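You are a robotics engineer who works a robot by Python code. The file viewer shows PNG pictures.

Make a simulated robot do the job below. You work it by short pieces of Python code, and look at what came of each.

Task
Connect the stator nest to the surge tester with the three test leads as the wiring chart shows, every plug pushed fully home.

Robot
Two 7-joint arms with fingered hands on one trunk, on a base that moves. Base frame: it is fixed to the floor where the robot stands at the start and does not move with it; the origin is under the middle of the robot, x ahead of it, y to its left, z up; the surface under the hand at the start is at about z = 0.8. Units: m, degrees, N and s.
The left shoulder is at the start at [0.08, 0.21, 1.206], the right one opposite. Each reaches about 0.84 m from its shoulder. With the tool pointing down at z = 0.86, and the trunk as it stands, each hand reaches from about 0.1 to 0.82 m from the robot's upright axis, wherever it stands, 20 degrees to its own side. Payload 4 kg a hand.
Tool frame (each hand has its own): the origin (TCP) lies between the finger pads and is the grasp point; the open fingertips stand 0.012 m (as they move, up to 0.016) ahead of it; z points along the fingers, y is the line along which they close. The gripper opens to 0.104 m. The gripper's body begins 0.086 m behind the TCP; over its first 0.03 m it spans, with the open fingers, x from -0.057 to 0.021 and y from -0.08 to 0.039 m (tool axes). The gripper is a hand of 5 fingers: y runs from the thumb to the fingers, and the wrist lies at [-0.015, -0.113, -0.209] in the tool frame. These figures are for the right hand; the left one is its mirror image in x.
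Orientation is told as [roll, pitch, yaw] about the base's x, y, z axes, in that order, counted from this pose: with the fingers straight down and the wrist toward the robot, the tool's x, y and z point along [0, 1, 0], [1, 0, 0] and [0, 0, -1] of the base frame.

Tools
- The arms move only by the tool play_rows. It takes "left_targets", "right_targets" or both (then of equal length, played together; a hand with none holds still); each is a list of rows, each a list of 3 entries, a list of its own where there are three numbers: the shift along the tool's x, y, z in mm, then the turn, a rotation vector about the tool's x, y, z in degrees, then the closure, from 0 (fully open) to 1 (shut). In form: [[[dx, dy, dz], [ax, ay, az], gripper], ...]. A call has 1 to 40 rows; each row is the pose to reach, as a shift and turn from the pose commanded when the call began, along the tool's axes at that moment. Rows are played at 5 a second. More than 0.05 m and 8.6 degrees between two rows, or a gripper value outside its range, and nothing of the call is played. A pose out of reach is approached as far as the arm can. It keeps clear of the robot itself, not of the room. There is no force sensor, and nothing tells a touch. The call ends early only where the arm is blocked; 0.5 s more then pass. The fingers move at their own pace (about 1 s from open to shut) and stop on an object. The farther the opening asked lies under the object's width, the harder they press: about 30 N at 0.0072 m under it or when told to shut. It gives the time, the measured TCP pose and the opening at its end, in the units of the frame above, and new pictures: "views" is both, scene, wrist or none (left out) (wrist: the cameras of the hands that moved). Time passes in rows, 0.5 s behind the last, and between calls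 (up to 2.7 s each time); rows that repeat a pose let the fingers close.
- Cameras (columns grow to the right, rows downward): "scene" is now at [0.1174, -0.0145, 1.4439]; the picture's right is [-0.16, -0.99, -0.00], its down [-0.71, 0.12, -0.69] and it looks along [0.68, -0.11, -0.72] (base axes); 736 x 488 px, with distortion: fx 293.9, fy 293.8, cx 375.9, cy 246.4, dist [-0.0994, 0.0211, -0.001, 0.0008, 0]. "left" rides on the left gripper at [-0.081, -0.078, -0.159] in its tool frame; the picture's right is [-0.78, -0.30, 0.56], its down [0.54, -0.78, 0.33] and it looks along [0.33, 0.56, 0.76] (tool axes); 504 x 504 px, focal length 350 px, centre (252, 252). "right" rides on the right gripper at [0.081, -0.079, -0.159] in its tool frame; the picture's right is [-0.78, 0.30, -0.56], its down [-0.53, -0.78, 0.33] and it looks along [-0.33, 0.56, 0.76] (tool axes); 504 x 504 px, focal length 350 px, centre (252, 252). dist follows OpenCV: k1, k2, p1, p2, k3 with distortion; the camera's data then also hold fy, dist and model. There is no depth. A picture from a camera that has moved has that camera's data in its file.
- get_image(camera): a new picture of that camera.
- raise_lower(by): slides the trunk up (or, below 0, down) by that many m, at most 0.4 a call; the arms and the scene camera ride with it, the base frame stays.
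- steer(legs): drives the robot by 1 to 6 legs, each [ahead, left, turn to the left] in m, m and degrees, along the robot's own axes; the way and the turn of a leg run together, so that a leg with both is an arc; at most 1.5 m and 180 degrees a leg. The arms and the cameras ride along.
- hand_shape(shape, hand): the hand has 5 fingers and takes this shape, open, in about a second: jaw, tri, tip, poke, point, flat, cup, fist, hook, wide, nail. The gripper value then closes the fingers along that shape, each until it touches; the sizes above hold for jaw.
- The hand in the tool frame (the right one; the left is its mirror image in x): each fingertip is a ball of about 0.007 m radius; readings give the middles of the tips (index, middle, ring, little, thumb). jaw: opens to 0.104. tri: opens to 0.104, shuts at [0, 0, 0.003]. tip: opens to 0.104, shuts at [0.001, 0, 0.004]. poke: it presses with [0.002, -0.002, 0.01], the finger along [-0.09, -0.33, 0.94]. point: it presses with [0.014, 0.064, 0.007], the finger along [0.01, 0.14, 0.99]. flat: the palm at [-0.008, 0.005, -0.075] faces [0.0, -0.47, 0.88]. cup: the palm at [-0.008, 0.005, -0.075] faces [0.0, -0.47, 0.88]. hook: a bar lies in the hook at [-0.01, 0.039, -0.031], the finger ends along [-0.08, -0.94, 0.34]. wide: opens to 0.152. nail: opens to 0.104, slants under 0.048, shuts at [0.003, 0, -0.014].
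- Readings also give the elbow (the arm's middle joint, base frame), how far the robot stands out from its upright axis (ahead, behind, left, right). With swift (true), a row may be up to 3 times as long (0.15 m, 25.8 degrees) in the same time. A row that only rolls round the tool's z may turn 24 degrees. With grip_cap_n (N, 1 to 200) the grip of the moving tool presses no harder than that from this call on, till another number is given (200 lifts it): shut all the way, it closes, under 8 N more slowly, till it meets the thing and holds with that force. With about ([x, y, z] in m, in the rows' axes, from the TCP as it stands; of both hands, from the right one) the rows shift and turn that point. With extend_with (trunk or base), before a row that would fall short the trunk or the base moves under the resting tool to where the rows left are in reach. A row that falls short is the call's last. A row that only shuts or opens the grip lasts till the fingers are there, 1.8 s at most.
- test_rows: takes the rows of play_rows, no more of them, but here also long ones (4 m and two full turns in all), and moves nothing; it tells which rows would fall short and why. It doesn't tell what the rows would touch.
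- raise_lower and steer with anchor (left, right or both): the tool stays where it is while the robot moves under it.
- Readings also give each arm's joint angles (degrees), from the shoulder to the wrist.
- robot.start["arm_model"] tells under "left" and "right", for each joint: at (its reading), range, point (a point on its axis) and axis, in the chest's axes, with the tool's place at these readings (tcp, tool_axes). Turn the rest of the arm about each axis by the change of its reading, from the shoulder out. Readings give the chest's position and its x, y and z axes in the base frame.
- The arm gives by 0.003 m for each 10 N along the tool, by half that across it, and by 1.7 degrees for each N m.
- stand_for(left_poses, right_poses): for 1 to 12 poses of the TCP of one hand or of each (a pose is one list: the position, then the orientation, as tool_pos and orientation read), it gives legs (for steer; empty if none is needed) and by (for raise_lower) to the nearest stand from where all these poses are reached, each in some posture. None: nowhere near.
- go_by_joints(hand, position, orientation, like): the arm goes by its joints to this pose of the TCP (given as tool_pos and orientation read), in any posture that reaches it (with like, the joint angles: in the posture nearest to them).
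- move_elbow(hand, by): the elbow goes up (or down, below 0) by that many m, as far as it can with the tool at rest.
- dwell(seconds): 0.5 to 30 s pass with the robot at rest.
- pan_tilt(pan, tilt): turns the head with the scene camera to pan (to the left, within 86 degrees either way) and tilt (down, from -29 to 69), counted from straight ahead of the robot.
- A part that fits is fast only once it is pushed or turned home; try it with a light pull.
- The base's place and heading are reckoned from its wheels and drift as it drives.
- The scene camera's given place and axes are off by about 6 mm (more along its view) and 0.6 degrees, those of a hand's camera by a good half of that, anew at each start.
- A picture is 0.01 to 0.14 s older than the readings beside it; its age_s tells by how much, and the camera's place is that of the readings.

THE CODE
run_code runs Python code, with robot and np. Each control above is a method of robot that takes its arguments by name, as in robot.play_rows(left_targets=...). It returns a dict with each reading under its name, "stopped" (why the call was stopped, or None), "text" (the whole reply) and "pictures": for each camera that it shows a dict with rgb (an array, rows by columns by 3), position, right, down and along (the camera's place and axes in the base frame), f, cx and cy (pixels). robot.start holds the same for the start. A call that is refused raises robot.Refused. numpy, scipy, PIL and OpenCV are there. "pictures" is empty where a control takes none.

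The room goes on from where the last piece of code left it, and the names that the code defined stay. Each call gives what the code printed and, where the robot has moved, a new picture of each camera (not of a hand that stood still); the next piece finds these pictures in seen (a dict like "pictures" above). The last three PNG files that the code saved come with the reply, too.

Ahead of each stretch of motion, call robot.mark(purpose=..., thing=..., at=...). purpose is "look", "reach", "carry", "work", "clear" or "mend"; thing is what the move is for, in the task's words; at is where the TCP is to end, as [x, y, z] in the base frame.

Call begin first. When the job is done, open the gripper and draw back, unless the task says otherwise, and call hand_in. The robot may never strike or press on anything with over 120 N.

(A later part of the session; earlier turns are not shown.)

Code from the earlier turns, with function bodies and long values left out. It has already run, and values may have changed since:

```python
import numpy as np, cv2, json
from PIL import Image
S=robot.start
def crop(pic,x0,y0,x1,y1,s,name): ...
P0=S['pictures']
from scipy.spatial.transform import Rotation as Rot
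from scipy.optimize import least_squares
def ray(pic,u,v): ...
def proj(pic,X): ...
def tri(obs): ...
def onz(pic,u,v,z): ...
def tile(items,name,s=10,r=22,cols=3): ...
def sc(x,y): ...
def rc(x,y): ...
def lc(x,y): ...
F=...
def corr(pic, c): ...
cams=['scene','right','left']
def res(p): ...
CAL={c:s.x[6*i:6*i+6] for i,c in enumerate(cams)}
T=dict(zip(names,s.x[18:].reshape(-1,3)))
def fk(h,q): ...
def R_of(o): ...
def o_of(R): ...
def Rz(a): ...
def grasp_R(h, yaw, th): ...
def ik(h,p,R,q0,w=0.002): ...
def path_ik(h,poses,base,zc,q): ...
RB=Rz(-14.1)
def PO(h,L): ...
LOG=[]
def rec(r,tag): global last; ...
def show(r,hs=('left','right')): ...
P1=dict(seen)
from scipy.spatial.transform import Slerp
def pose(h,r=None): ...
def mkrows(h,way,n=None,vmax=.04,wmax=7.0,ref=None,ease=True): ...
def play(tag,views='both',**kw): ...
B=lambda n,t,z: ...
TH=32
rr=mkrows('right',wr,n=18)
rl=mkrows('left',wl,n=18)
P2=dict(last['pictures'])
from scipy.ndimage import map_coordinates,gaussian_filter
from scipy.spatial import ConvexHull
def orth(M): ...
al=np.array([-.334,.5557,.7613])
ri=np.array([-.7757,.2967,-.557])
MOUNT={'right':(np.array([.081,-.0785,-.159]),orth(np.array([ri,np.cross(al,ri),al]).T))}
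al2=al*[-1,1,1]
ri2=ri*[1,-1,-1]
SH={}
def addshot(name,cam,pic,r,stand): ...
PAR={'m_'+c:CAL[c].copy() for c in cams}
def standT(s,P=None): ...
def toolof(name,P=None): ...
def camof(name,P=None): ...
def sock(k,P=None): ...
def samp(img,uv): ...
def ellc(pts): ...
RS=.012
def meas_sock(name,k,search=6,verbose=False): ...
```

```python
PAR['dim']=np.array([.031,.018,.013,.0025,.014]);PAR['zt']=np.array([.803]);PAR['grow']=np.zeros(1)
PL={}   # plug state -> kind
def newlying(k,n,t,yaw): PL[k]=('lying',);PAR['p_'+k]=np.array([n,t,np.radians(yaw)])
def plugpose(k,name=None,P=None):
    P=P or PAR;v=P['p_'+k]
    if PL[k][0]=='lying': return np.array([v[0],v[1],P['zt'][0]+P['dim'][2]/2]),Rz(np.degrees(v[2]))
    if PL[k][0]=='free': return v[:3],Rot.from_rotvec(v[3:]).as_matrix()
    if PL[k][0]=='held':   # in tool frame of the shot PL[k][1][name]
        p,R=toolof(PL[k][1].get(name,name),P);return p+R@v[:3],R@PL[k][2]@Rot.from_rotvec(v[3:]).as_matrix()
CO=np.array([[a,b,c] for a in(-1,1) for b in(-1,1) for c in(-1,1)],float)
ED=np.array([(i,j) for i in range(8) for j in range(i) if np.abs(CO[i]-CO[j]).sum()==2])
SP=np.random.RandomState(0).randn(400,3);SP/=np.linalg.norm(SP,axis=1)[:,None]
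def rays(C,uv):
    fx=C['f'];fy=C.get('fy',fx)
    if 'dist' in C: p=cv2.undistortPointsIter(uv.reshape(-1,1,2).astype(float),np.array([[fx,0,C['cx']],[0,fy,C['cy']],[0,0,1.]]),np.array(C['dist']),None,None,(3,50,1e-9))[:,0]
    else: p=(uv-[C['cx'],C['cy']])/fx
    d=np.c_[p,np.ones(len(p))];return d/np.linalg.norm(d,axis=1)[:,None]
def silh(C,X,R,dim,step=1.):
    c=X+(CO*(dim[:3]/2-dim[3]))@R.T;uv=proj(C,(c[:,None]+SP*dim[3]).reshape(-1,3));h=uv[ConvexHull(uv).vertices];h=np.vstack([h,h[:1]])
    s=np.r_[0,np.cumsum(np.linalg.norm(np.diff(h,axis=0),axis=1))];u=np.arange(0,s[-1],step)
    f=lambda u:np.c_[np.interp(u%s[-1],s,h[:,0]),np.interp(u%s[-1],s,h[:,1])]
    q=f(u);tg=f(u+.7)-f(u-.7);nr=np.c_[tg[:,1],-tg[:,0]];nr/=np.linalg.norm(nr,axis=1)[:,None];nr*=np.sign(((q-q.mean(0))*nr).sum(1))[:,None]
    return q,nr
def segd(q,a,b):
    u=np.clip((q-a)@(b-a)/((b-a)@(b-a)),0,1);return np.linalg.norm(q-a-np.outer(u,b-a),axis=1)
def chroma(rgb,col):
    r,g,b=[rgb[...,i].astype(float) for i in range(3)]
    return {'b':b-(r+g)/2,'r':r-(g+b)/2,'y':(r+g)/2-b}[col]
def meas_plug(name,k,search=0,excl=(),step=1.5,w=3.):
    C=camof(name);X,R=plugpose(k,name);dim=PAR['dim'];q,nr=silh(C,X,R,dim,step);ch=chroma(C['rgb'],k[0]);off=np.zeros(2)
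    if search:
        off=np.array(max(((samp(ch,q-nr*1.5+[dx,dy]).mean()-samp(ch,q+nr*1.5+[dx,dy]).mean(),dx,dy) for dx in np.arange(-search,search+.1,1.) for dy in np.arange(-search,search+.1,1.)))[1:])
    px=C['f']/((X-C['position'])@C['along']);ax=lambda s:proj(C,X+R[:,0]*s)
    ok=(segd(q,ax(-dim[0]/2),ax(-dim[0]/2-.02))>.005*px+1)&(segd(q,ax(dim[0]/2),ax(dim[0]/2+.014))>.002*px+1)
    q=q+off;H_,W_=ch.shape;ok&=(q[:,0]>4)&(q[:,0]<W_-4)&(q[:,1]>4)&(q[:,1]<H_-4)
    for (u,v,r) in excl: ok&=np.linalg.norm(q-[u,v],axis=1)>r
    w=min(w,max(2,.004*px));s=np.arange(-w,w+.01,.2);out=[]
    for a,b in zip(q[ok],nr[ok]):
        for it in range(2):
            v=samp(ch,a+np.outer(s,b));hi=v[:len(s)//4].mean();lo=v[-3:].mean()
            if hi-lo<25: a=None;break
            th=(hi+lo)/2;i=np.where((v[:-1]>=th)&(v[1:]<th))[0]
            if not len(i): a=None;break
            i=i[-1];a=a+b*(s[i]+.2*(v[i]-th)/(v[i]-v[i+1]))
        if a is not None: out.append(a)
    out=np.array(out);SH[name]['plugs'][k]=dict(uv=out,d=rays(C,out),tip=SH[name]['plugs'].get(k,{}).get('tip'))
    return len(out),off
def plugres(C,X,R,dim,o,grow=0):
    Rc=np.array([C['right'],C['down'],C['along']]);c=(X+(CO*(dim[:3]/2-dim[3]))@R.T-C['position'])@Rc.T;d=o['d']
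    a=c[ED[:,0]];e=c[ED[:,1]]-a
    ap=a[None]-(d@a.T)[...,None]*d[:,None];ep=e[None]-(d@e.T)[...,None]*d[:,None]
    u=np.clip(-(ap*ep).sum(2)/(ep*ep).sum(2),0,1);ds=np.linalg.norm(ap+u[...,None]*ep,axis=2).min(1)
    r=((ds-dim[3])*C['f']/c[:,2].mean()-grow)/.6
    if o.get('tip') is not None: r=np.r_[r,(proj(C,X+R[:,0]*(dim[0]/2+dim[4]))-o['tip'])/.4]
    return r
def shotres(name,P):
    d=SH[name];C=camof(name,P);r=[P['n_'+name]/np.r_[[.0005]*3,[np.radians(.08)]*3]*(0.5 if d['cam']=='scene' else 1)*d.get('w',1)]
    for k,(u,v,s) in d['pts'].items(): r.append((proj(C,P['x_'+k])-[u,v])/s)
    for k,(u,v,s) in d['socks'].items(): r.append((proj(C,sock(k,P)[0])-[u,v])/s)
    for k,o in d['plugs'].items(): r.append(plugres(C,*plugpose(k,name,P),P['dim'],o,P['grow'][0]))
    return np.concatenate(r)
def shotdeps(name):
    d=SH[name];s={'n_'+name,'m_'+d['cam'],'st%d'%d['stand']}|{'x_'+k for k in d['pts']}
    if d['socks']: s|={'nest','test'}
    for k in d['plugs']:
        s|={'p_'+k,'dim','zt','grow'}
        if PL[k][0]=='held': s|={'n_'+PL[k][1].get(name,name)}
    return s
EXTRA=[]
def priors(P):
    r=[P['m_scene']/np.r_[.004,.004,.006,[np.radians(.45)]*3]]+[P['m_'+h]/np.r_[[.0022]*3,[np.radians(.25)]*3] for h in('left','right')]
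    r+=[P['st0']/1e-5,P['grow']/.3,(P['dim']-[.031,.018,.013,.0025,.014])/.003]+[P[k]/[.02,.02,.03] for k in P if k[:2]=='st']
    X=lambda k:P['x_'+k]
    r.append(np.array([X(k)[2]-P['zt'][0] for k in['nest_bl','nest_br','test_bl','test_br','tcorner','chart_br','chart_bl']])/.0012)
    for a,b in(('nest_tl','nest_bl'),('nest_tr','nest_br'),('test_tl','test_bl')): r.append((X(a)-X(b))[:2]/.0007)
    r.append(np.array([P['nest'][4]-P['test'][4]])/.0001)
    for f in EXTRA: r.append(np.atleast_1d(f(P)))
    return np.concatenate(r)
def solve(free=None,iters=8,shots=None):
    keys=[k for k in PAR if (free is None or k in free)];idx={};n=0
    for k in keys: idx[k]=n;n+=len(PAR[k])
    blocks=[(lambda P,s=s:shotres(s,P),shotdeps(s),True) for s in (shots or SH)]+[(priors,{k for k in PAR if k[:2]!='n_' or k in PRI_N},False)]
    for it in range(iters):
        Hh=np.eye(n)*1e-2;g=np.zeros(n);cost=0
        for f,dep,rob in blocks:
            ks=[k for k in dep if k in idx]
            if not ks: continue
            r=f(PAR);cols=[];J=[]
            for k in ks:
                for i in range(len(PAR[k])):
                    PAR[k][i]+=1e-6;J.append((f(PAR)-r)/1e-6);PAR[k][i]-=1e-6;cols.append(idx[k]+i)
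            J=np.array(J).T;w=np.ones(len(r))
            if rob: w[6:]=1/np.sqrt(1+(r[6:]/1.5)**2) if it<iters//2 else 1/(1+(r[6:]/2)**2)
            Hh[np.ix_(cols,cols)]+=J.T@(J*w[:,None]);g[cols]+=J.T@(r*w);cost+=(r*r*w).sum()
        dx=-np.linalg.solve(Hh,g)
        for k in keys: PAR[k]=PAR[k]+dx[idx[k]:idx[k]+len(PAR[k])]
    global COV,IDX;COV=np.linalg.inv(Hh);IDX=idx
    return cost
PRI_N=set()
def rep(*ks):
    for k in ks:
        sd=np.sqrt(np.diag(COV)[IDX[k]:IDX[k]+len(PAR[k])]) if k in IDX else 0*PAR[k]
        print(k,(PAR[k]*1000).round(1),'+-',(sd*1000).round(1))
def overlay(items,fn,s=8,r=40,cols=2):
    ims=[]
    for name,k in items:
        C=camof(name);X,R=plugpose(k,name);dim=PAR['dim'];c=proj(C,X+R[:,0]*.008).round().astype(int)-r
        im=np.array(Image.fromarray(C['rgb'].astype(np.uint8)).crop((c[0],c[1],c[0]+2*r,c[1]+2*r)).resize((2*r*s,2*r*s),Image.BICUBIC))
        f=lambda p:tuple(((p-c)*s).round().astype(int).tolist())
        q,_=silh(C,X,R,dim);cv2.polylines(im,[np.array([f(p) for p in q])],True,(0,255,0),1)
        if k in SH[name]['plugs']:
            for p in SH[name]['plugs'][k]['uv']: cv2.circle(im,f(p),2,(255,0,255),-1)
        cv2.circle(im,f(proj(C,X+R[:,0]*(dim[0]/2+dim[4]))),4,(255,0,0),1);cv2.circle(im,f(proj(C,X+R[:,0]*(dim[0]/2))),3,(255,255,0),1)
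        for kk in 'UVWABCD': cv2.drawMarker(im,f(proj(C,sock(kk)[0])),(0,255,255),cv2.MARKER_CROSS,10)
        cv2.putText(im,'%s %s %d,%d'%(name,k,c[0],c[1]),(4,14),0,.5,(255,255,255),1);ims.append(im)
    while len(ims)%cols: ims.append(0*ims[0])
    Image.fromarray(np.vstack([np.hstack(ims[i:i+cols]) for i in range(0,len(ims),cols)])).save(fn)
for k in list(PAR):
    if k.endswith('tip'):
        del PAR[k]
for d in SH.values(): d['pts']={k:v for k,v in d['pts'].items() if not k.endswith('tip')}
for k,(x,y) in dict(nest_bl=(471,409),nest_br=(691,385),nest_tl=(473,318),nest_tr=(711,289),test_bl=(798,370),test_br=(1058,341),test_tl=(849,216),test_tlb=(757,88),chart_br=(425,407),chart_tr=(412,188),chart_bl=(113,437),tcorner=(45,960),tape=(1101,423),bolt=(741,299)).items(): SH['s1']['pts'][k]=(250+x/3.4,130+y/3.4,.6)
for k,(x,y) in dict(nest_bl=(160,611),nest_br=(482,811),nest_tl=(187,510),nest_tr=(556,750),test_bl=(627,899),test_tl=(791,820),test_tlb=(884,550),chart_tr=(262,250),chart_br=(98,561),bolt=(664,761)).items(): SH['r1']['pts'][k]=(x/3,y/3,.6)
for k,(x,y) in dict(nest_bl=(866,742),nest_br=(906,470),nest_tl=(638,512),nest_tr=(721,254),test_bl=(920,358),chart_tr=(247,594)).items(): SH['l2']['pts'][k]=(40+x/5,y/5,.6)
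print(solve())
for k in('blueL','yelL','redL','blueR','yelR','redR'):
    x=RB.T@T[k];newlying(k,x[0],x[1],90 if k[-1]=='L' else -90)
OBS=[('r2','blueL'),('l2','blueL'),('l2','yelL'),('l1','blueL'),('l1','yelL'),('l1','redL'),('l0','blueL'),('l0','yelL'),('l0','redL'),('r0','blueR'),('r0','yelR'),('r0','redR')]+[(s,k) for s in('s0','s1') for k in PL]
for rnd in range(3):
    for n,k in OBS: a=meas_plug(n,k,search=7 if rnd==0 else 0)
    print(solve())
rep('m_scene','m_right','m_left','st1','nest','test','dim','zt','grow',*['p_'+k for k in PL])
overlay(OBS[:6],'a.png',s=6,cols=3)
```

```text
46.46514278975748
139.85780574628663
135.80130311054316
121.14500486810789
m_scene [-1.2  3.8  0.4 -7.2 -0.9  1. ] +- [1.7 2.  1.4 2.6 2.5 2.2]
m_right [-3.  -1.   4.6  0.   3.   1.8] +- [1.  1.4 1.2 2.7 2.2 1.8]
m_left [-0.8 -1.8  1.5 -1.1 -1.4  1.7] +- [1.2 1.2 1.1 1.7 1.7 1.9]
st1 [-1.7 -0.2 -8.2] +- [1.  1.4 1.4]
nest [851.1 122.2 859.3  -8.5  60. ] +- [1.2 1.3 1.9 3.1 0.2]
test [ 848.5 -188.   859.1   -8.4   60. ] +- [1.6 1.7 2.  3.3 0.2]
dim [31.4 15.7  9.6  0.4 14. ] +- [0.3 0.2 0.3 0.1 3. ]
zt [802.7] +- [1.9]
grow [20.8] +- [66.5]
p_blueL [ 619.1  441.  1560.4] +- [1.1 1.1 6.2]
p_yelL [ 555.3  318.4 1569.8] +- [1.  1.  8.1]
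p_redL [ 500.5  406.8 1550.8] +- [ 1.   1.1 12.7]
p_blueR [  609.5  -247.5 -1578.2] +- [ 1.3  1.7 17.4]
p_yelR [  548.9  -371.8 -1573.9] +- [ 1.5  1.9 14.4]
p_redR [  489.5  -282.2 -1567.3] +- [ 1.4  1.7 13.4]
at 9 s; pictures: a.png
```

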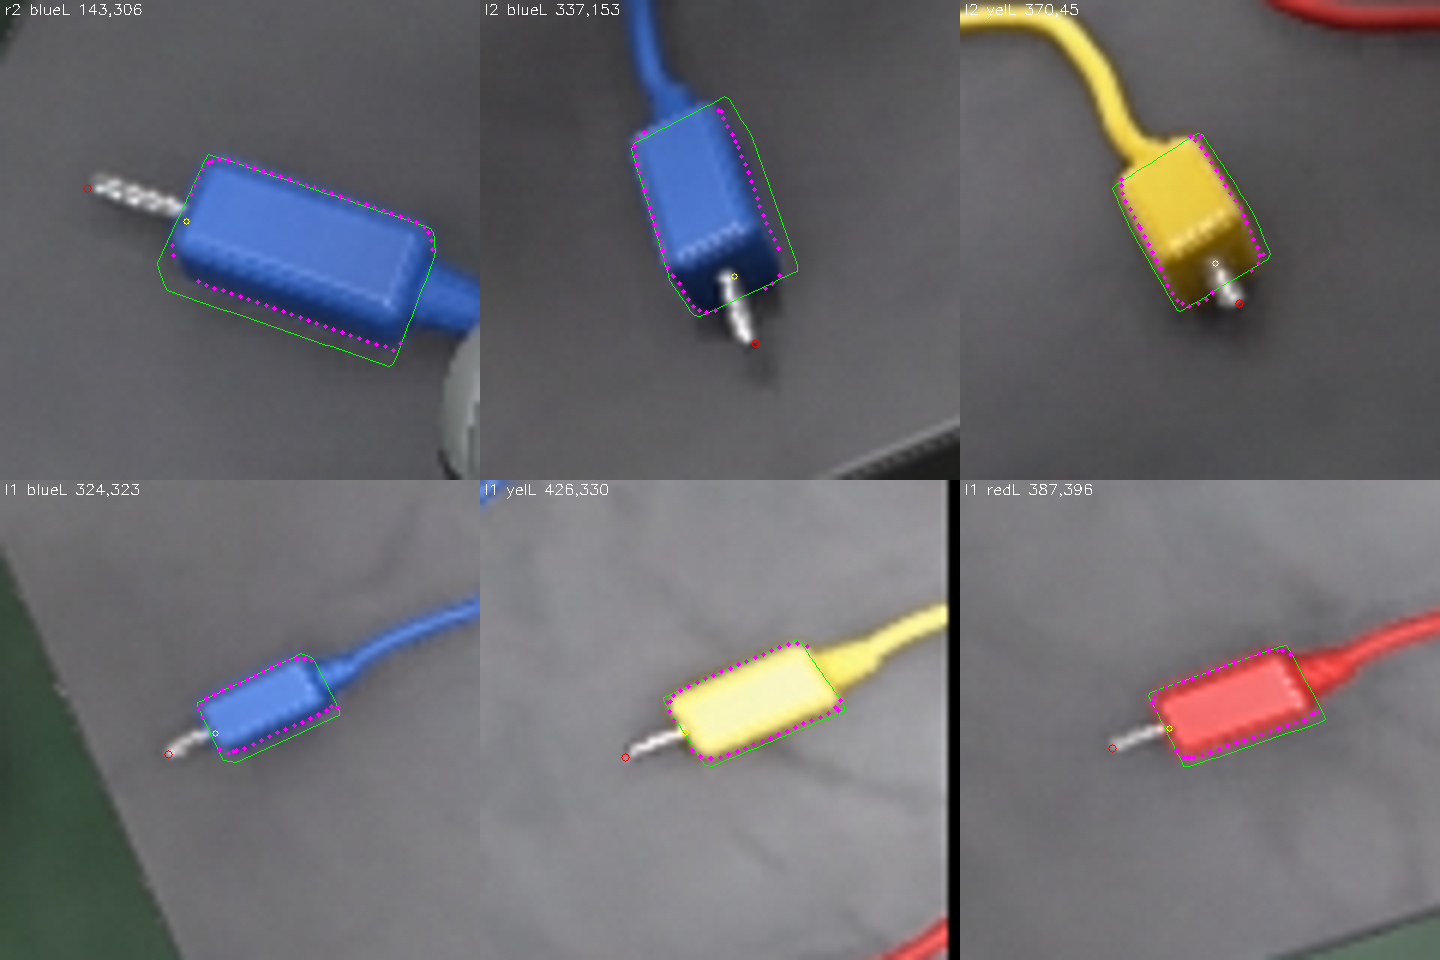

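```python
def plugres(C,X,R,dim,o,grow=0):
    Rc=np.array([C['right'],C['down'],C['along']]);c=(X+(CO*(dim[:3]/2-dim[3]))@R.T-C['position'])@Rc.T;d=o['d']
    z=d.mean(0);z/=np.linalg.norm(z);x=np.cross([0,1,0],z);x/=np.linalg.norm(x);V=np.array([x,np.cross(z,x),z])
    cv=c@V.T;dv=d@V.T;cp=cv[:,:2]/cv[:,2:];q=dv[:,:2]/dv[:,2:];rr=dim[3]/cv[:,2]
    h=ConvexHull(cp).vertices;h2=np.roll(h,-1);a=cp[h];e=cp[h2]-a
    w=q[:,None]-a[None];u=np.clip((w*e).sum(2)/(e*e).sum(1),0,1);ds=np.linalg.norm(w-u[...,None]*e,axis=2)
    j=ds.argmin(1);i=np.arange(len(q));ins=((e[:,0]*w[...,1]-e[:,1]*w[...,0])>0).all(1)
    sd=np.where(ins,-1,1)*ds[i,j]-(rr[h][j]*(1-u[i,j])+rr[h2][j]*u[i,j])
    r=(sd*C['f']/z[2]-grow)/.8
    if o.get('tip') is not None: r=np.r_[r,(proj(C,X+R[:,0]*(dim[0]/2+dim[4]))-o['tip'])/.4]
    return r
def chroma(rgb,col):
    r,g,b=[rgb[...,i].astype(float) for i in range(3)]
    c={'b':b-(r+g)/2,'r':r-(g+b)/2,'y':(r+g)/2-b}[col]
    return c
PAR['dim']=np.array([.031,.016,.012,.0022,.014])
EXTRA[:]=[lambda P:(P['dim'][3]-.0022)/.0003]
def settip(n,k,u,v): SH[n]['plugs'][k]['tip']=np.array([u,v])
settip('r2','blueL',152+51/8,307+237/8);settip('l2','blueL',333+(1029-640)/8,147+500/8);settip('l2','yelL',368+(1017-640)/8,42+(1060-640)/8)
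for rnd in range(3):
    print(solve())
    for n,k in OBS: a=meas_plug(n,k)
print(solve())
rep('m_scene','m_right','m_left','st1','nest','test','dim','zt','grow',*['p_'+k for k in PL])
overlay(OBS[:6],'a.png',s=6,cols=3)
```

```text
112.1768098082945
124.97802871897815
125.75147487116446
126.21685741654858
m_scene [-2.3  1.4 -0.1 -9.8  0.   1.3] +- [1.9 2.2 1.5 2.8 2.7 2.2]
m_right [-3.4 -1.1  4.1 -0.   3.9  2.2] +- [1.1 1.5 1.2 2.7 2.3 1.8]
m_left [-0.7 -0.7  1.8  0.  -1.9  1.3] +- [1.2 1.3 1.1 1.8 1.8 2. ]
st1 [-1.3 -0.2 -8. ] +- [1.1 1.4 1.5]
nest [852.  122.6 858.8  -8.6  60.1] +- [1.3 1.4 1.9 3.2 0.2]
test [ 849.3 -188.1  858.6   -9.    60.1] +- [1.6 1.8 2.  3.3 0.2]
dim [31.4 13.6 11.7  2.5 13.1] +- [0.4 0.2 0.6 0.3 0.4]
zt [801.2] +- [2.]
grow [121.7] +- [88.2]
p_blueL [ 620.9  441.5 1569.4] +- [1.1 1.1 6.4]
p_yelL [ 556.2  318.9 1555.6] +- [1.  1.1 9.9]
p_redL [ 501.7  407.3 1557.8] +- [ 1.1  1.2 17.9]
p_blueR [  611.4  -246.9 -1571.8] +- [ 1.3  1.8 26.9]
p_yelR [  549.6  -371.  -1584.4] +- [ 1.5  2.1 24. ]
p_redR [  490.1  -281.6 -1589.7] +- [ 1.4  1.8 20.6]
at 9 s; pictures: a.png
```

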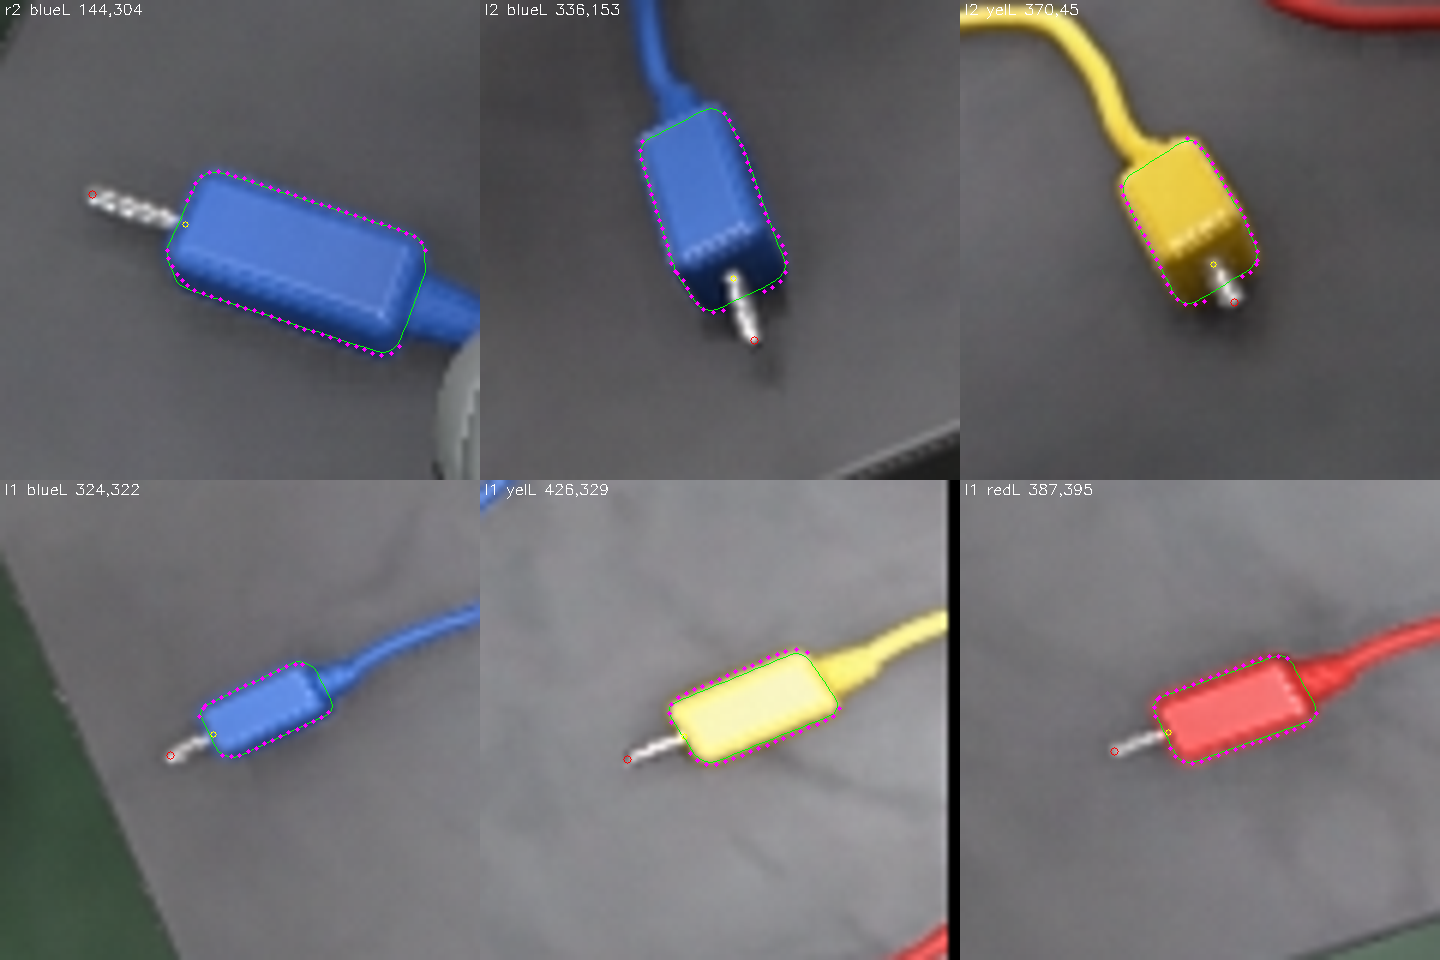

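```python
def tipview(items,fn,s=8,r=28,cols=3):
    ims=[]
    for name,toolshot,tip in items:
        C=camof(name);p,R=toolof(toolshot);X=p+R@np.array(tip);c=proj(C,X).round().astype(int)-r
        im=np.array(Image.fromarray(C['rgb'].astype(np.uint8)).crop((c[0],c[1],c[0]+2*r,c[1]+2*r)).resize((2*r*s,2*r*s),Image.BICUBIC))
        uv=proj(C,X+SP*.007);h=uv[ConvexHull(uv).vertices];cv2.polylines(im,[((h-c)*s).round().astype(np.int32)],True,(0,255,0),1)
        cv2.putText(im,'%s %d,%d'%(name,c[0],c[1]),(4,14),0,.5,(255,255,255),1);ims.append(im)
    while len(ims)%cols: ims.append(0*ims[0])
    Image.fromarray(np.vstack([np.hstack(ims[i:i+cols]) for i in range(0,len(ims),cols)])).save(fn)
rt=last['right_fingertips'];lt=last['left_fingertips']
tipview([('r2','r2',rt[0]),('r2','r2',rt[4]),('l2','r2',rt[0]),('l2','r2',rt[4]),('r2','l2',lt[0]),('l2','l2',lt[0]),('l2','l2',lt[4]),('r1','r1',[0.0009, 0.0581, 0.0026]),('r1','r1',[0.0007, -0.0587, 0.0023])],'a.png')
```

```text
at 9 s; pictures: a.png
```

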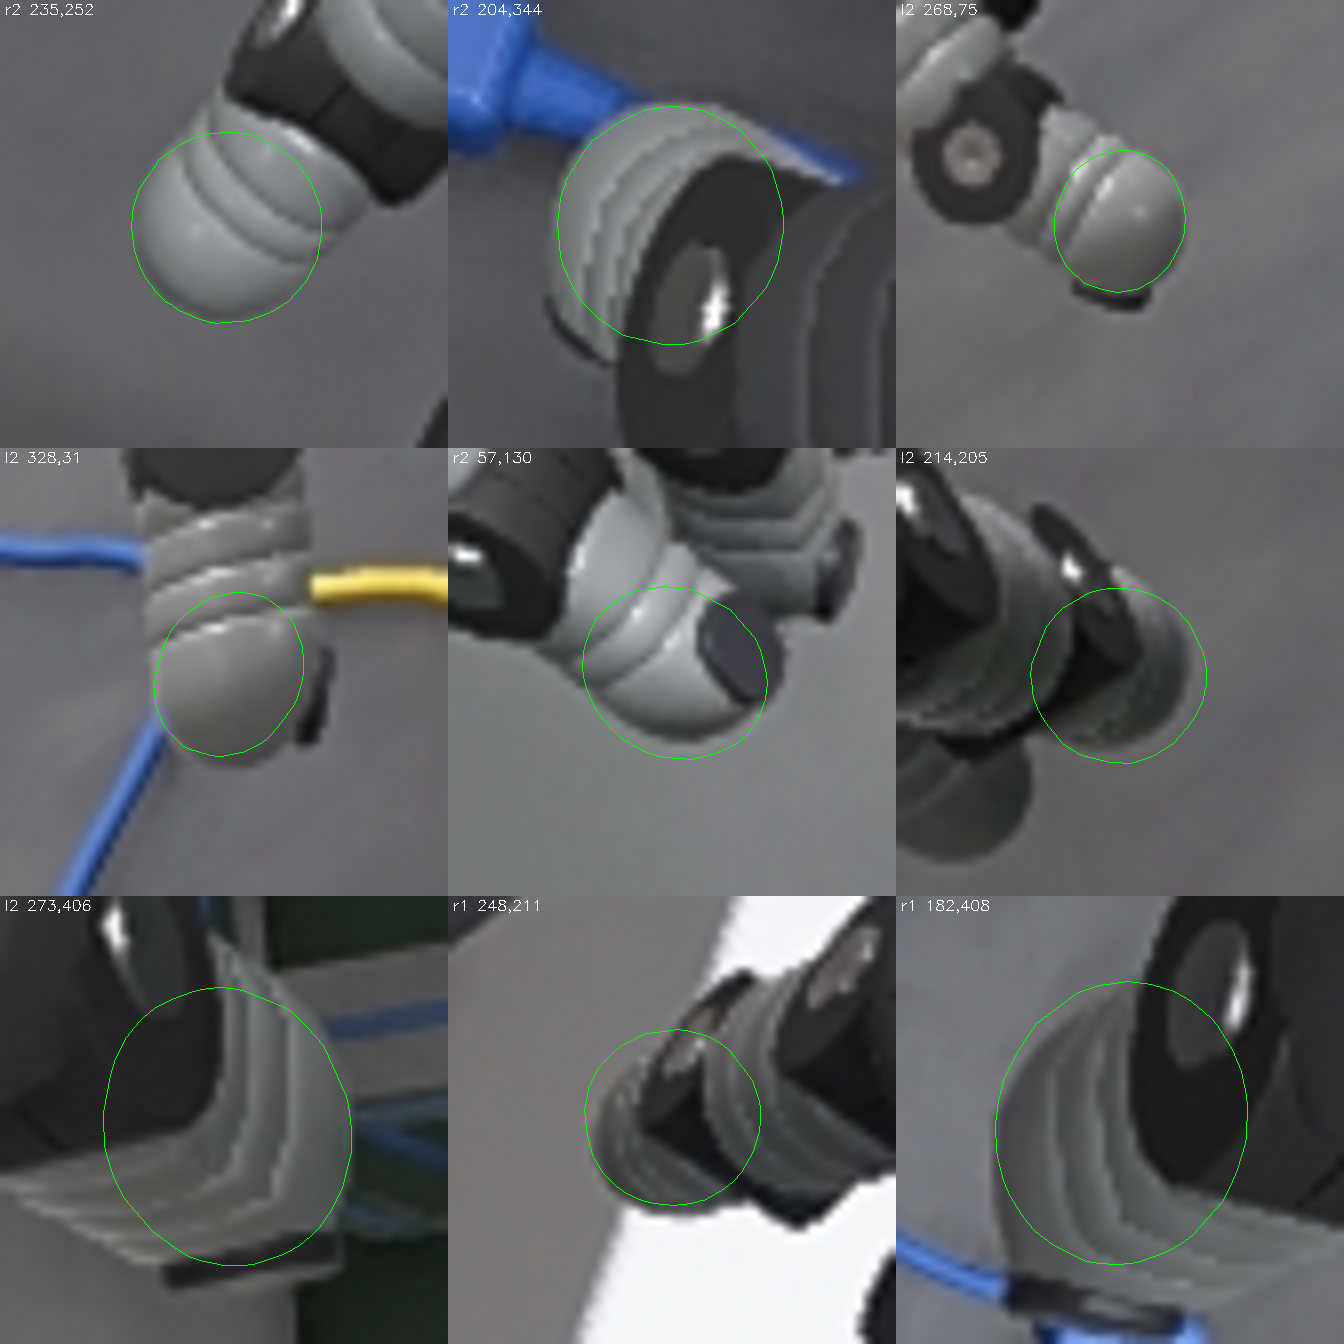

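```python
STAND=1
def W2R(p,R=None):
    A,b=standT(STAND);return (A.T@(np.array(p)-b),A.T@R) if R is not None else A.T@(np.array(p)-b)
def R2W(p,R):
    A,b=standT(STAND);return A@p+b,A@R
def grasp_pose(h,k,dz=0.0103,back=0.001):
    X,R=plugpose(k);yaw=np.degrees(np.arctan2(R[1,0],R[0,0]));Rg=grasp_R(h,yaw,TH)
    p=X-R[:,0]*back-Rg@[0,0,.0033];p[2]=PAR['zt'][0]+dz
    return p,Rg
pg,Rg=grasp_pose('right','blueL');print(pg)
way=[(*W2R(pg+[0,-.002,.03],Rg),.70),(*W2R(pg,Rg),.72)]
robot.mark(purpose='reach',thing='blue test lead, stator end plug',at=way[-1][0].tolist())
rr=mkrows('right',way,vmax=.02);print(len(rr),way[-1][0])
r=play('blueL_down',right=rr)
def snap(i,cs=('right','left','scene'),r=None):
    r=r or last
    for c in cs:
        pic=r['pictures'][c] if c in r['pictures'] else robot.get_image(camera=c)['pictures'][c]
        addshot(c[0]+str(i),c,pic,r,STAND)
snap(3)
overlay([('r3','blueL'),('l3','blueL')],'a.png',s=7,r=50)
```

```text
[0.62089048 0.43870801 0.81152283]
7 [0.70816001 0.2797487  0.81152283]
t 10.2 stopped None base [0.2245, 0.2511, -13.3]
right [0.7056 0.2798 0.8123] bench [0.6162 0.4433 0.8123] [32.1, 0.1, -13.8] gap 0.0292 q [13.6, 34.9, -81.8, 86.2, 4.5, -52.9, 88.7] elb [0.3973, -0.0637, 0.9567]
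   tips [[0.0, 0.0226, 0.0049], [-0.0089, -0.0037, -0.0467], [-0.0251, -0.0073, -0.0551], [-0.0372, -0.0077, -0.0609], [0.0004, -0.0228, 0.0026]]
   cam in tool [ 0.0798 -0.0775 -0.1581] [-0.3325  0.5577  0.7605] [-0.7757  0.2969 -0.557 ]
at 10 s; pictures: scene, right, a.png
```

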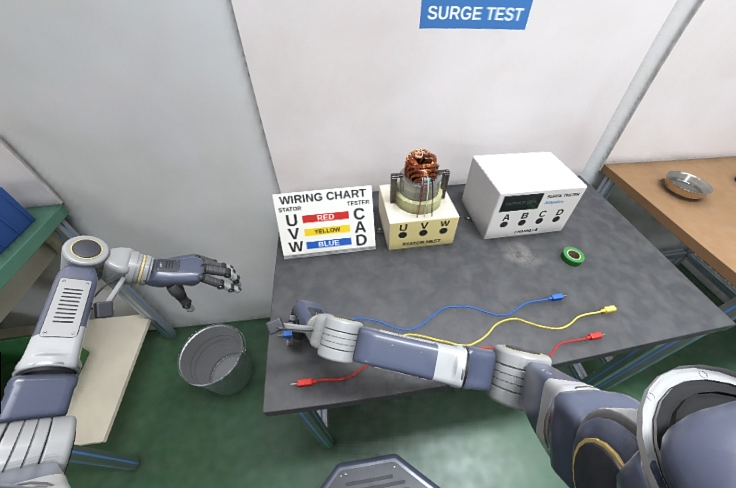

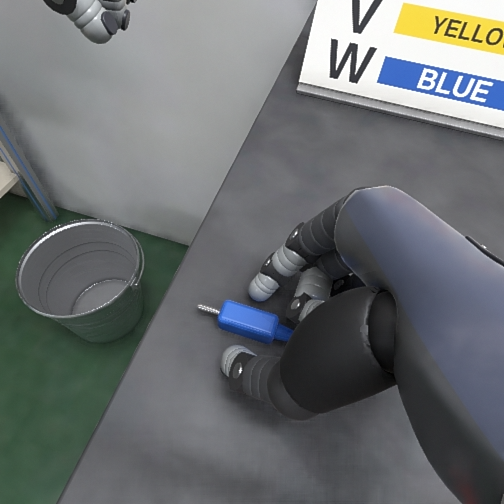

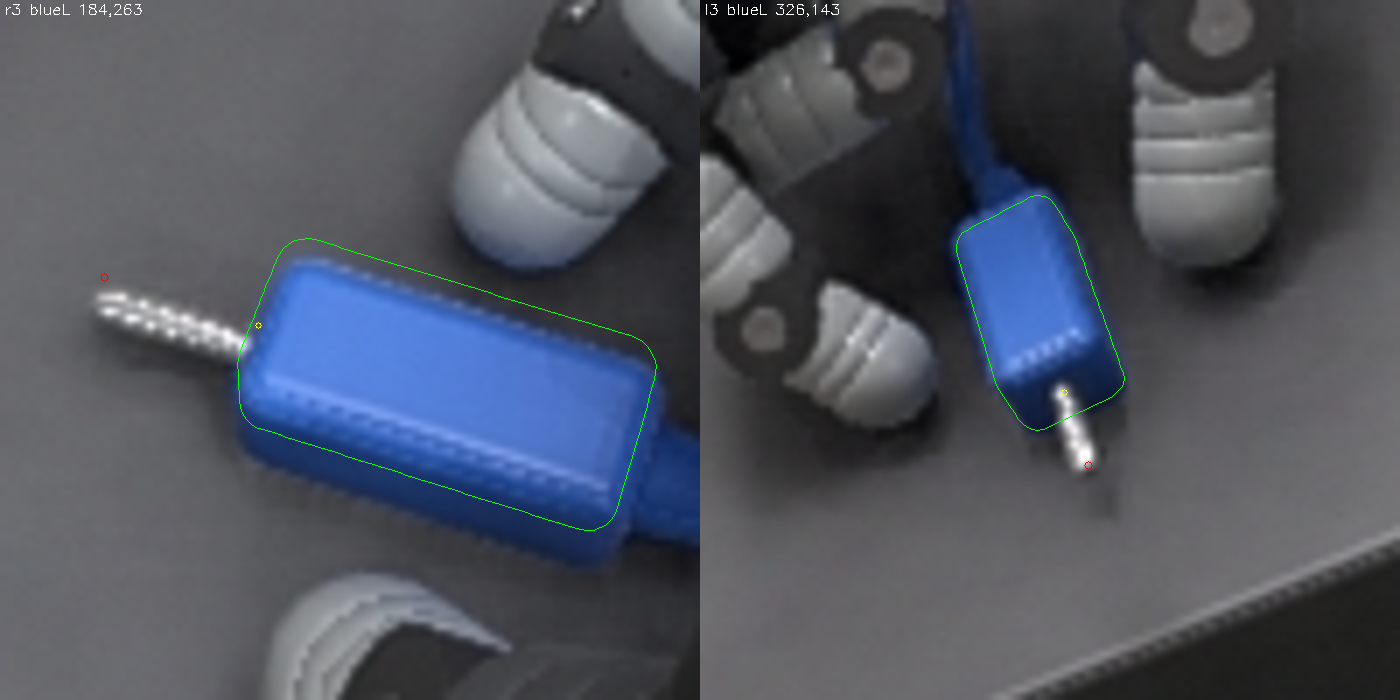

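```python
def addshot(name,cam,pic,r,stand):
    d=dict(cam=cam,pic=pic,stand=stand,pts={},socks={},plugs={},r=r)
    if cam=='scene': d['p']=np.array(pic['position']);d['R']=orth(np.array([pic['right'],pic['down'],pic['along']]).T)
    else: fuse(d,r)
    SH[name]=d;PAR.setdefault('n_'+name,np.zeros(6));return d
def fuse(d,r):
    cam=d['cam'];pic=d['pic'];p,R=pose(cam,r);mp,mR=MOUNT[cam]
    R2=orth(np.array([pic['right'],pic['down'],pic['along']]).T)@mR.T;R=orth(R+R2)
    d['p']=(p+pic['position']-R@mp)/2;d['R']=R;d['w']=.7;d['r']=r
for n,d in SH.items():
    if d['cam']!='scene': fuse(d,{0:S,1:LOG[2][1],2:LOG[3][1],3:LOG[4][1]}[int(n[1:])])
meas_plug('r3','blueL',search=7);meas_plug('l3','blueL',search=3)
settip('r3','blueL',184+94/7,263+302/7);settip('l3','blueL',326+(1086-700)/7,143+463/7)
for k in 'UVW':meas_sock('l3',k)
for rnd in range(2):
    print(solve());meas_plug('r3','blueL');meas_plug('l3','blueL')
print(solve())
rep('m_right','m_left','st1','nest','dim','zt','grow','p_blueL','n_r2','n_r3','n_l2','n_l3','n_r1','n_r0')
p,R=toolof('r3');print('tool',p,'plug',plugpose('blueL')[0])
rt=last['right_fingertips']
tipview([('r3','r3',rt[0]),('r3','r3',rt[4]),('l3','r3',rt[0]),('l3','r3',rt[4])],'b.png',cols=2)
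overlay([('r3','blueL'),('l3','blueL')],'a.png',s=7,r=50)
for tag,r in LOG[3:]:
    h='right';p,R=pose(h,r);a,Bm,_=fk(h,np.array(r[h+'_joint angles']));CA=np.array(r['chest axes']).T
    print(h,tag,((p-CA@a-np.array(r['chest position']))*1000).round(1),r['chest position'],r['left_tool_pos'],r['chest axes'])
```

```text
148.05444923047048
149.09364298967722
149.2459114096627
m_right [-3.2 -1.4  4.8 -0.5  3.   0.6] +- [1.1 1.5 1.2 2.7 2.3 2. ]
m_left [-1.2 -1.   1.  -0.2 -1.4  0.1] +- [1.3 1.3 1.2 1.8 1.9 2.1]
st1 [-1.1  1.3 -8.5] +- [1.2 1.7 1.8]
nest [852.3 123.1 858.7  -7.2  60.1] +- [1.5 1.5 1.9 3.3 0.2]
dim [31.2 13.7 13.2  2.6 13.6] +- [0.3 0.2 0.5 0.2 0.2]
zt [800.8] +- [1.9]
grow [-17.6] +- [70.5]
p_blueL [ 620.2  442.1 1568.9] +- [1.3 1.3 4.6]
n_r2 [-0.8  0.1  0.1  0.1  0.9  0.3] +- [0.5 0.5 0.7 1.9 2.  1.9]
n_r3 [ 0.8  0.7 -0.3 -0.2 -0.2  0.4] +- [0.5 0.5 0.6 2.  2.  1.9]
n_l2 [ 0.  -0.3  0.2 -0.   0.2  0.1] +- [0.5 0.6 0.6 1.4 1.7 1.2]
n_l3 [ 0.1 -0.2  0.1 -0.2  0.6 -0.7] +- [0.5 0.6 0.6 1.5 1.8 1.3]
n_r1 [ 0.2 -0.4 -0.  -1.4 -0.4 -0.4] +- [0.6 0.6 0.6 1.6 1.7 1.7]
n_r0 [ 0.1  0.1  0.   0.7 -0.7 -0.4] +- [0.7 0.7 0.6 1.6 1.7 1.7]
tool [0.62027091 0.43976861 0.81139396] plug [0.6202425  0.44207703 0.80745065]
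right blueL_above [ 3.4 -2.   0.1] [0.2304, 0.2547, 1.2053] [0.805, 0.4178, 0.9009] [[0.973, -0.231, -0.0026], [0.231, 0.973, -0.0009], [0.0027, 0.0003, 1.0]]
right blueL_down [ 0.8 -1.6 -1.3] [0.23, 0.2548, 1.2052] [0.8047, 0.4182, 0.901] [[0.973, -0.231, -0.0022], [0.231, 0.973, -0.001], [0.0024, 0.0005, 1.0]]
at 10 s; pictures: b.png, a.png
```

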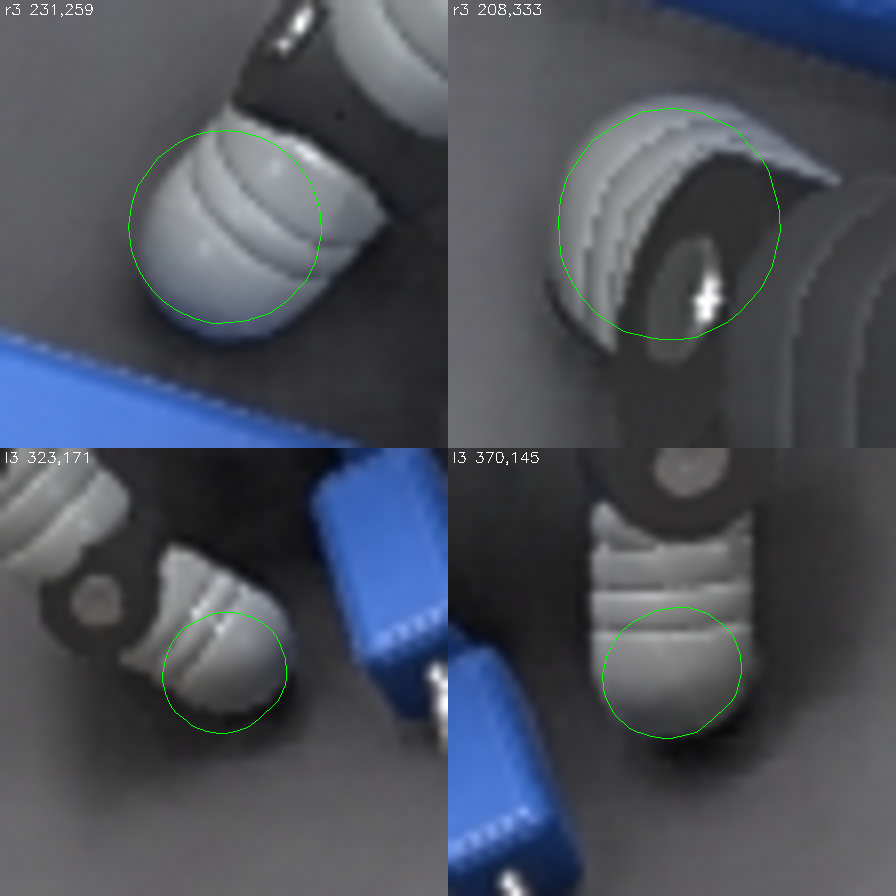

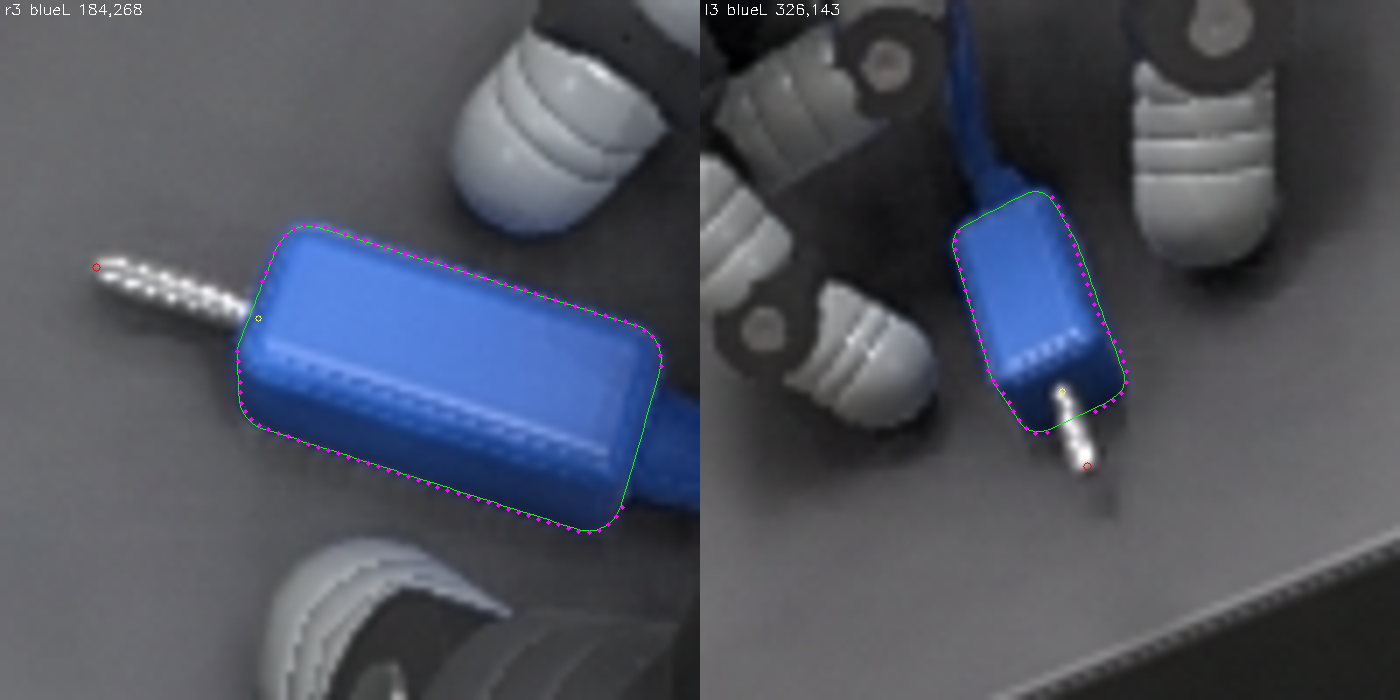

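```python
r=play('blueL_close',right=[[[0,0,0],[0,0,0],1.0]])
snap(4,('right','left'))
overlay([('r4','blueL'),('l4','blueL')],'a.png',s=7,r=50)
```

```text
t 10.9 stopped None base [0.2245, 0.2511, -13.3]
right [0.707  0.2802 0.8137] bench [0.6174 0.444  0.8137] [32.1, -0.2, -13.7] gap 0.0141 q [13.6, 34.9, -81.8, 86.2, 4.3, -52.9, 88.8] elb [0.3973, -0.0637, 0.9567]
   tips [[0.0003, 0.0135, 0.0047], [-0.0089, -0.0037, -0.0467], [-0.0251, -0.0073, -0.0551], [-0.0372, -0.0077, -0.0609], [0.0004, -0.0171, 0.0029]]
   cam in tool [ 0.0792 -0.077  -0.1583] [-0.3335  0.5562  0.7612] [-0.7773  0.2947 -0.5559]
at 11 s; pictures: scene, right, a.png
```

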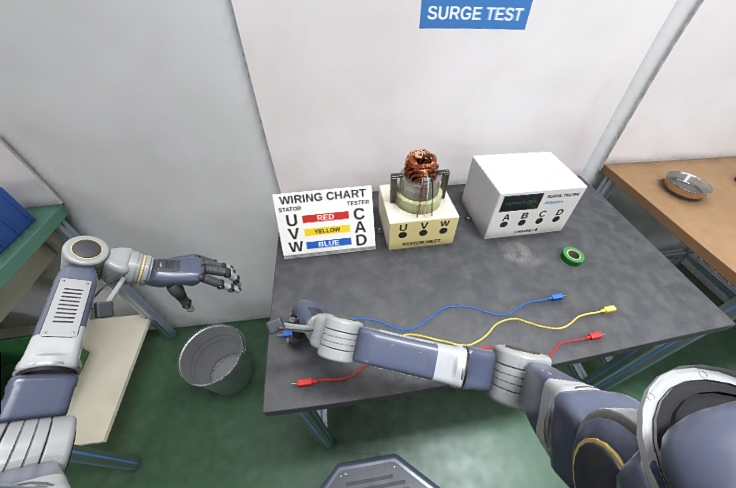

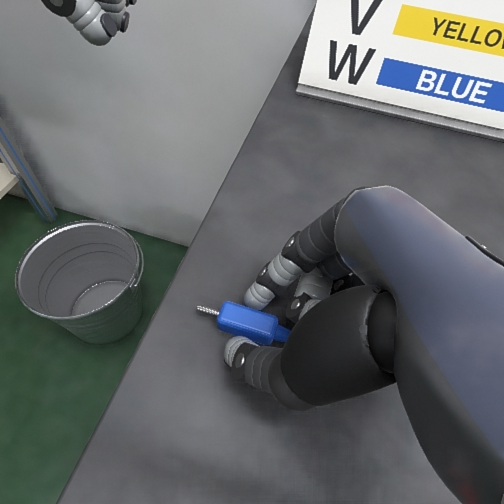

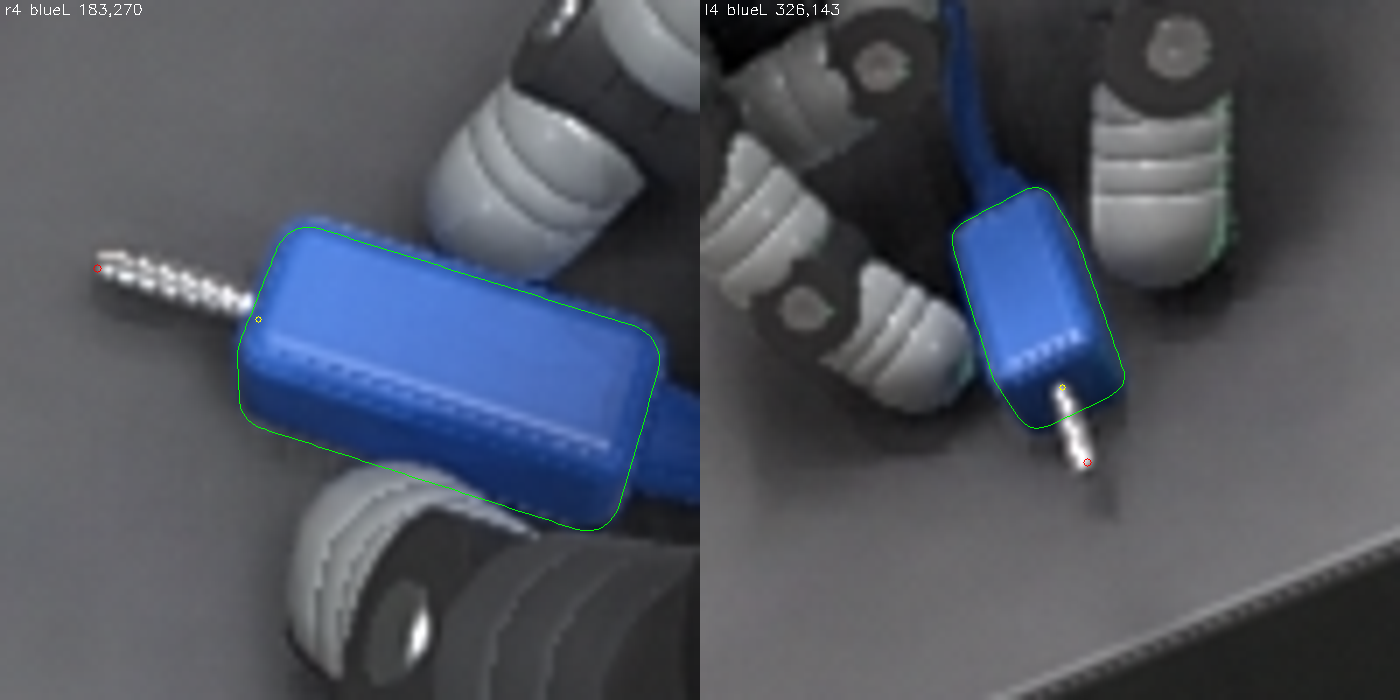

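```python
def newheld(k,h,toolshot,X,R,alias={}):
    p,Rt=toolof(toolshot);PL[k]=('held',dict(alias),Rt.T@R);PAR['p_'+k]=np.r_[Rt.T@(X-p),0,0,0]
def heldrel(k): v=PAR['p_'+k];return v[:3],PL[k][2]@Rot.from_rotvec(v[3:]).as_matrix()
def tool_for(k,s,gap,dy=0,dz=0):
    """tool pose (bench) that puts the pin tip gap in front of socket s, plug axis along the socket axis"""
    Xs,Rs=sock(s);xh,Rh=heldrel(k);dim=PAR['dim']
    Xp=Xs-Rs[:,0]*(gap+dim[4]+dim[0]/2)+Rs@[0,dy,dz];Rt=Rs@Rh.T
    return Xp-Rt@xh,Rt
X,R=plugpose('blueL');newheld('bh0','right','r4',X,R,{'l4':'r4'})
meas_plug('r4','bh0',search=2,excl=[(183+400/7,270+480/7,14)]);meas_plug('l4','bh0',search=1)
settip('r4','bh0',183+96/7,270+259/7);settip('l4','bh0',326+(1083-700)/7,143+462/7)
for k in 'UVW':meas_sock('l4',k)
PRI_N|={'n_r4','n_l4','n_l3','n_l2'}
EXTRA.append(lambda P:np.r_[(plugpose('bh0','r4',P)[0][2]-P['zt'][0]-P['dim'][2]/2)/.0003,plugpose('bh0','r4',P)[1][2,:2]/np.radians(1)])
EXTRA.append(lambda P:np.r_[(P['dim'][1]-P['dim'][2])/.0004])
print(solve());rep('m_right','nest','dim','zt','p_bh0','n_r4')
pt,Rt=tool_for('bh0','W',.045);p0,R0_=toolof('r4');print(pt,o_of(Rt))
mid=Slerp([0,1],Rot.from_matrix([R0_,Rt]))
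way=[(p0+[0.004,0,.025],R0_),(np.array([.70,.36,.885]),mid(.4).as_matrix()),(np.array([.745,.17,.885]),mid(.9).as_matrix()),(pt+[-.012,.02,.004],Rt),(pt,Rt)]
rr=mkrows('right',[(*W2R(p,R),1.) for p,R in way],ref=W2R(p0,R0_),vmax=.035);print(len(rr))
t=robot.test_rows(right_targets=rr)['text'];print(t)
if 'every row' in t:
    robot.mark(purpose='carry',thing='blue test lead, plug to stator nest socket W',at=W2R(tool_for('bh0','W',-.014)[0]).tolist())
    r=play('blue_preW',right=rr);snap(5)
    PL['bh0'][1]['l5']='r5'
    overlay([('r5','bh0'),('l5','bh0')],'a.png',s=7,r=50)
```

```text
166.20624657640403
m_right [-3.2 -1.3  5.1  0.   3.1  0.6] +- [1.  1.4 1.2 2.6 2.3 2. ]
nest [852.4 123.1 859.   -7.   60. ] +- [1.4 1.5 1.9 3.2 0.2]
dim [31.3 13.6 13.6  2.7 13.6] +- [0.3 0.2 0.3 0.2 0.2]
zt [801.] +- [1.9]
p_bh0 [ -0.1  -0.6   5.    1.4 -12.3  -2.4] +- [ 1.4  0.9  1.5 14.9 12.1  6.5]
n_r4 [-0.1  0.2 -0.7 -0.  -0.1  0.1] +- [0.5 0.6 0.6 2.  2.  2. ]
[0.77481419 0.00308641 0.86333825] [ 31.45064358  -0.28604594 -90.30999315]
21
every row is in reach
right fingertips at the last pose, as now bent (base frame): [[0.753, -0.196, 0.857], [0.724, -0.17, 0.897], [0.708, -0.163, 0.896], [0.695, -0.159, 0.895], [0.76, -0.166, 0.859]]
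t 16.1 stopped None base [0.2245, 0.2511, -13.3]
right [ 0.7552 -0.1823  0.8592] bench [0.7769 0.0072 0.8592] [31.0, -0.5, -103.8] gap 0.0073 q [31.0, 39.6, -56.6, 76.5, -13.8, -89.4, 121.6] elb [0.3762, -0.1095, 0.9657]
   tips [[0.001, 0.0087, 0.0037], [-0.0077, -0.0021, -0.0587], [-0.0251, -0.0046, -0.0662], [-0.0364, -0.0056, -0.0702], [0.0008, -0.0141, 0.0023]]
   cam in tool [ 0.0806 -0.0771 -0.159 ] [-0.3332  0.5553  0.762 ] [-0.7778  0.2947 -0.555 ]
at 16 s; pictures: scene, right, a.png
```

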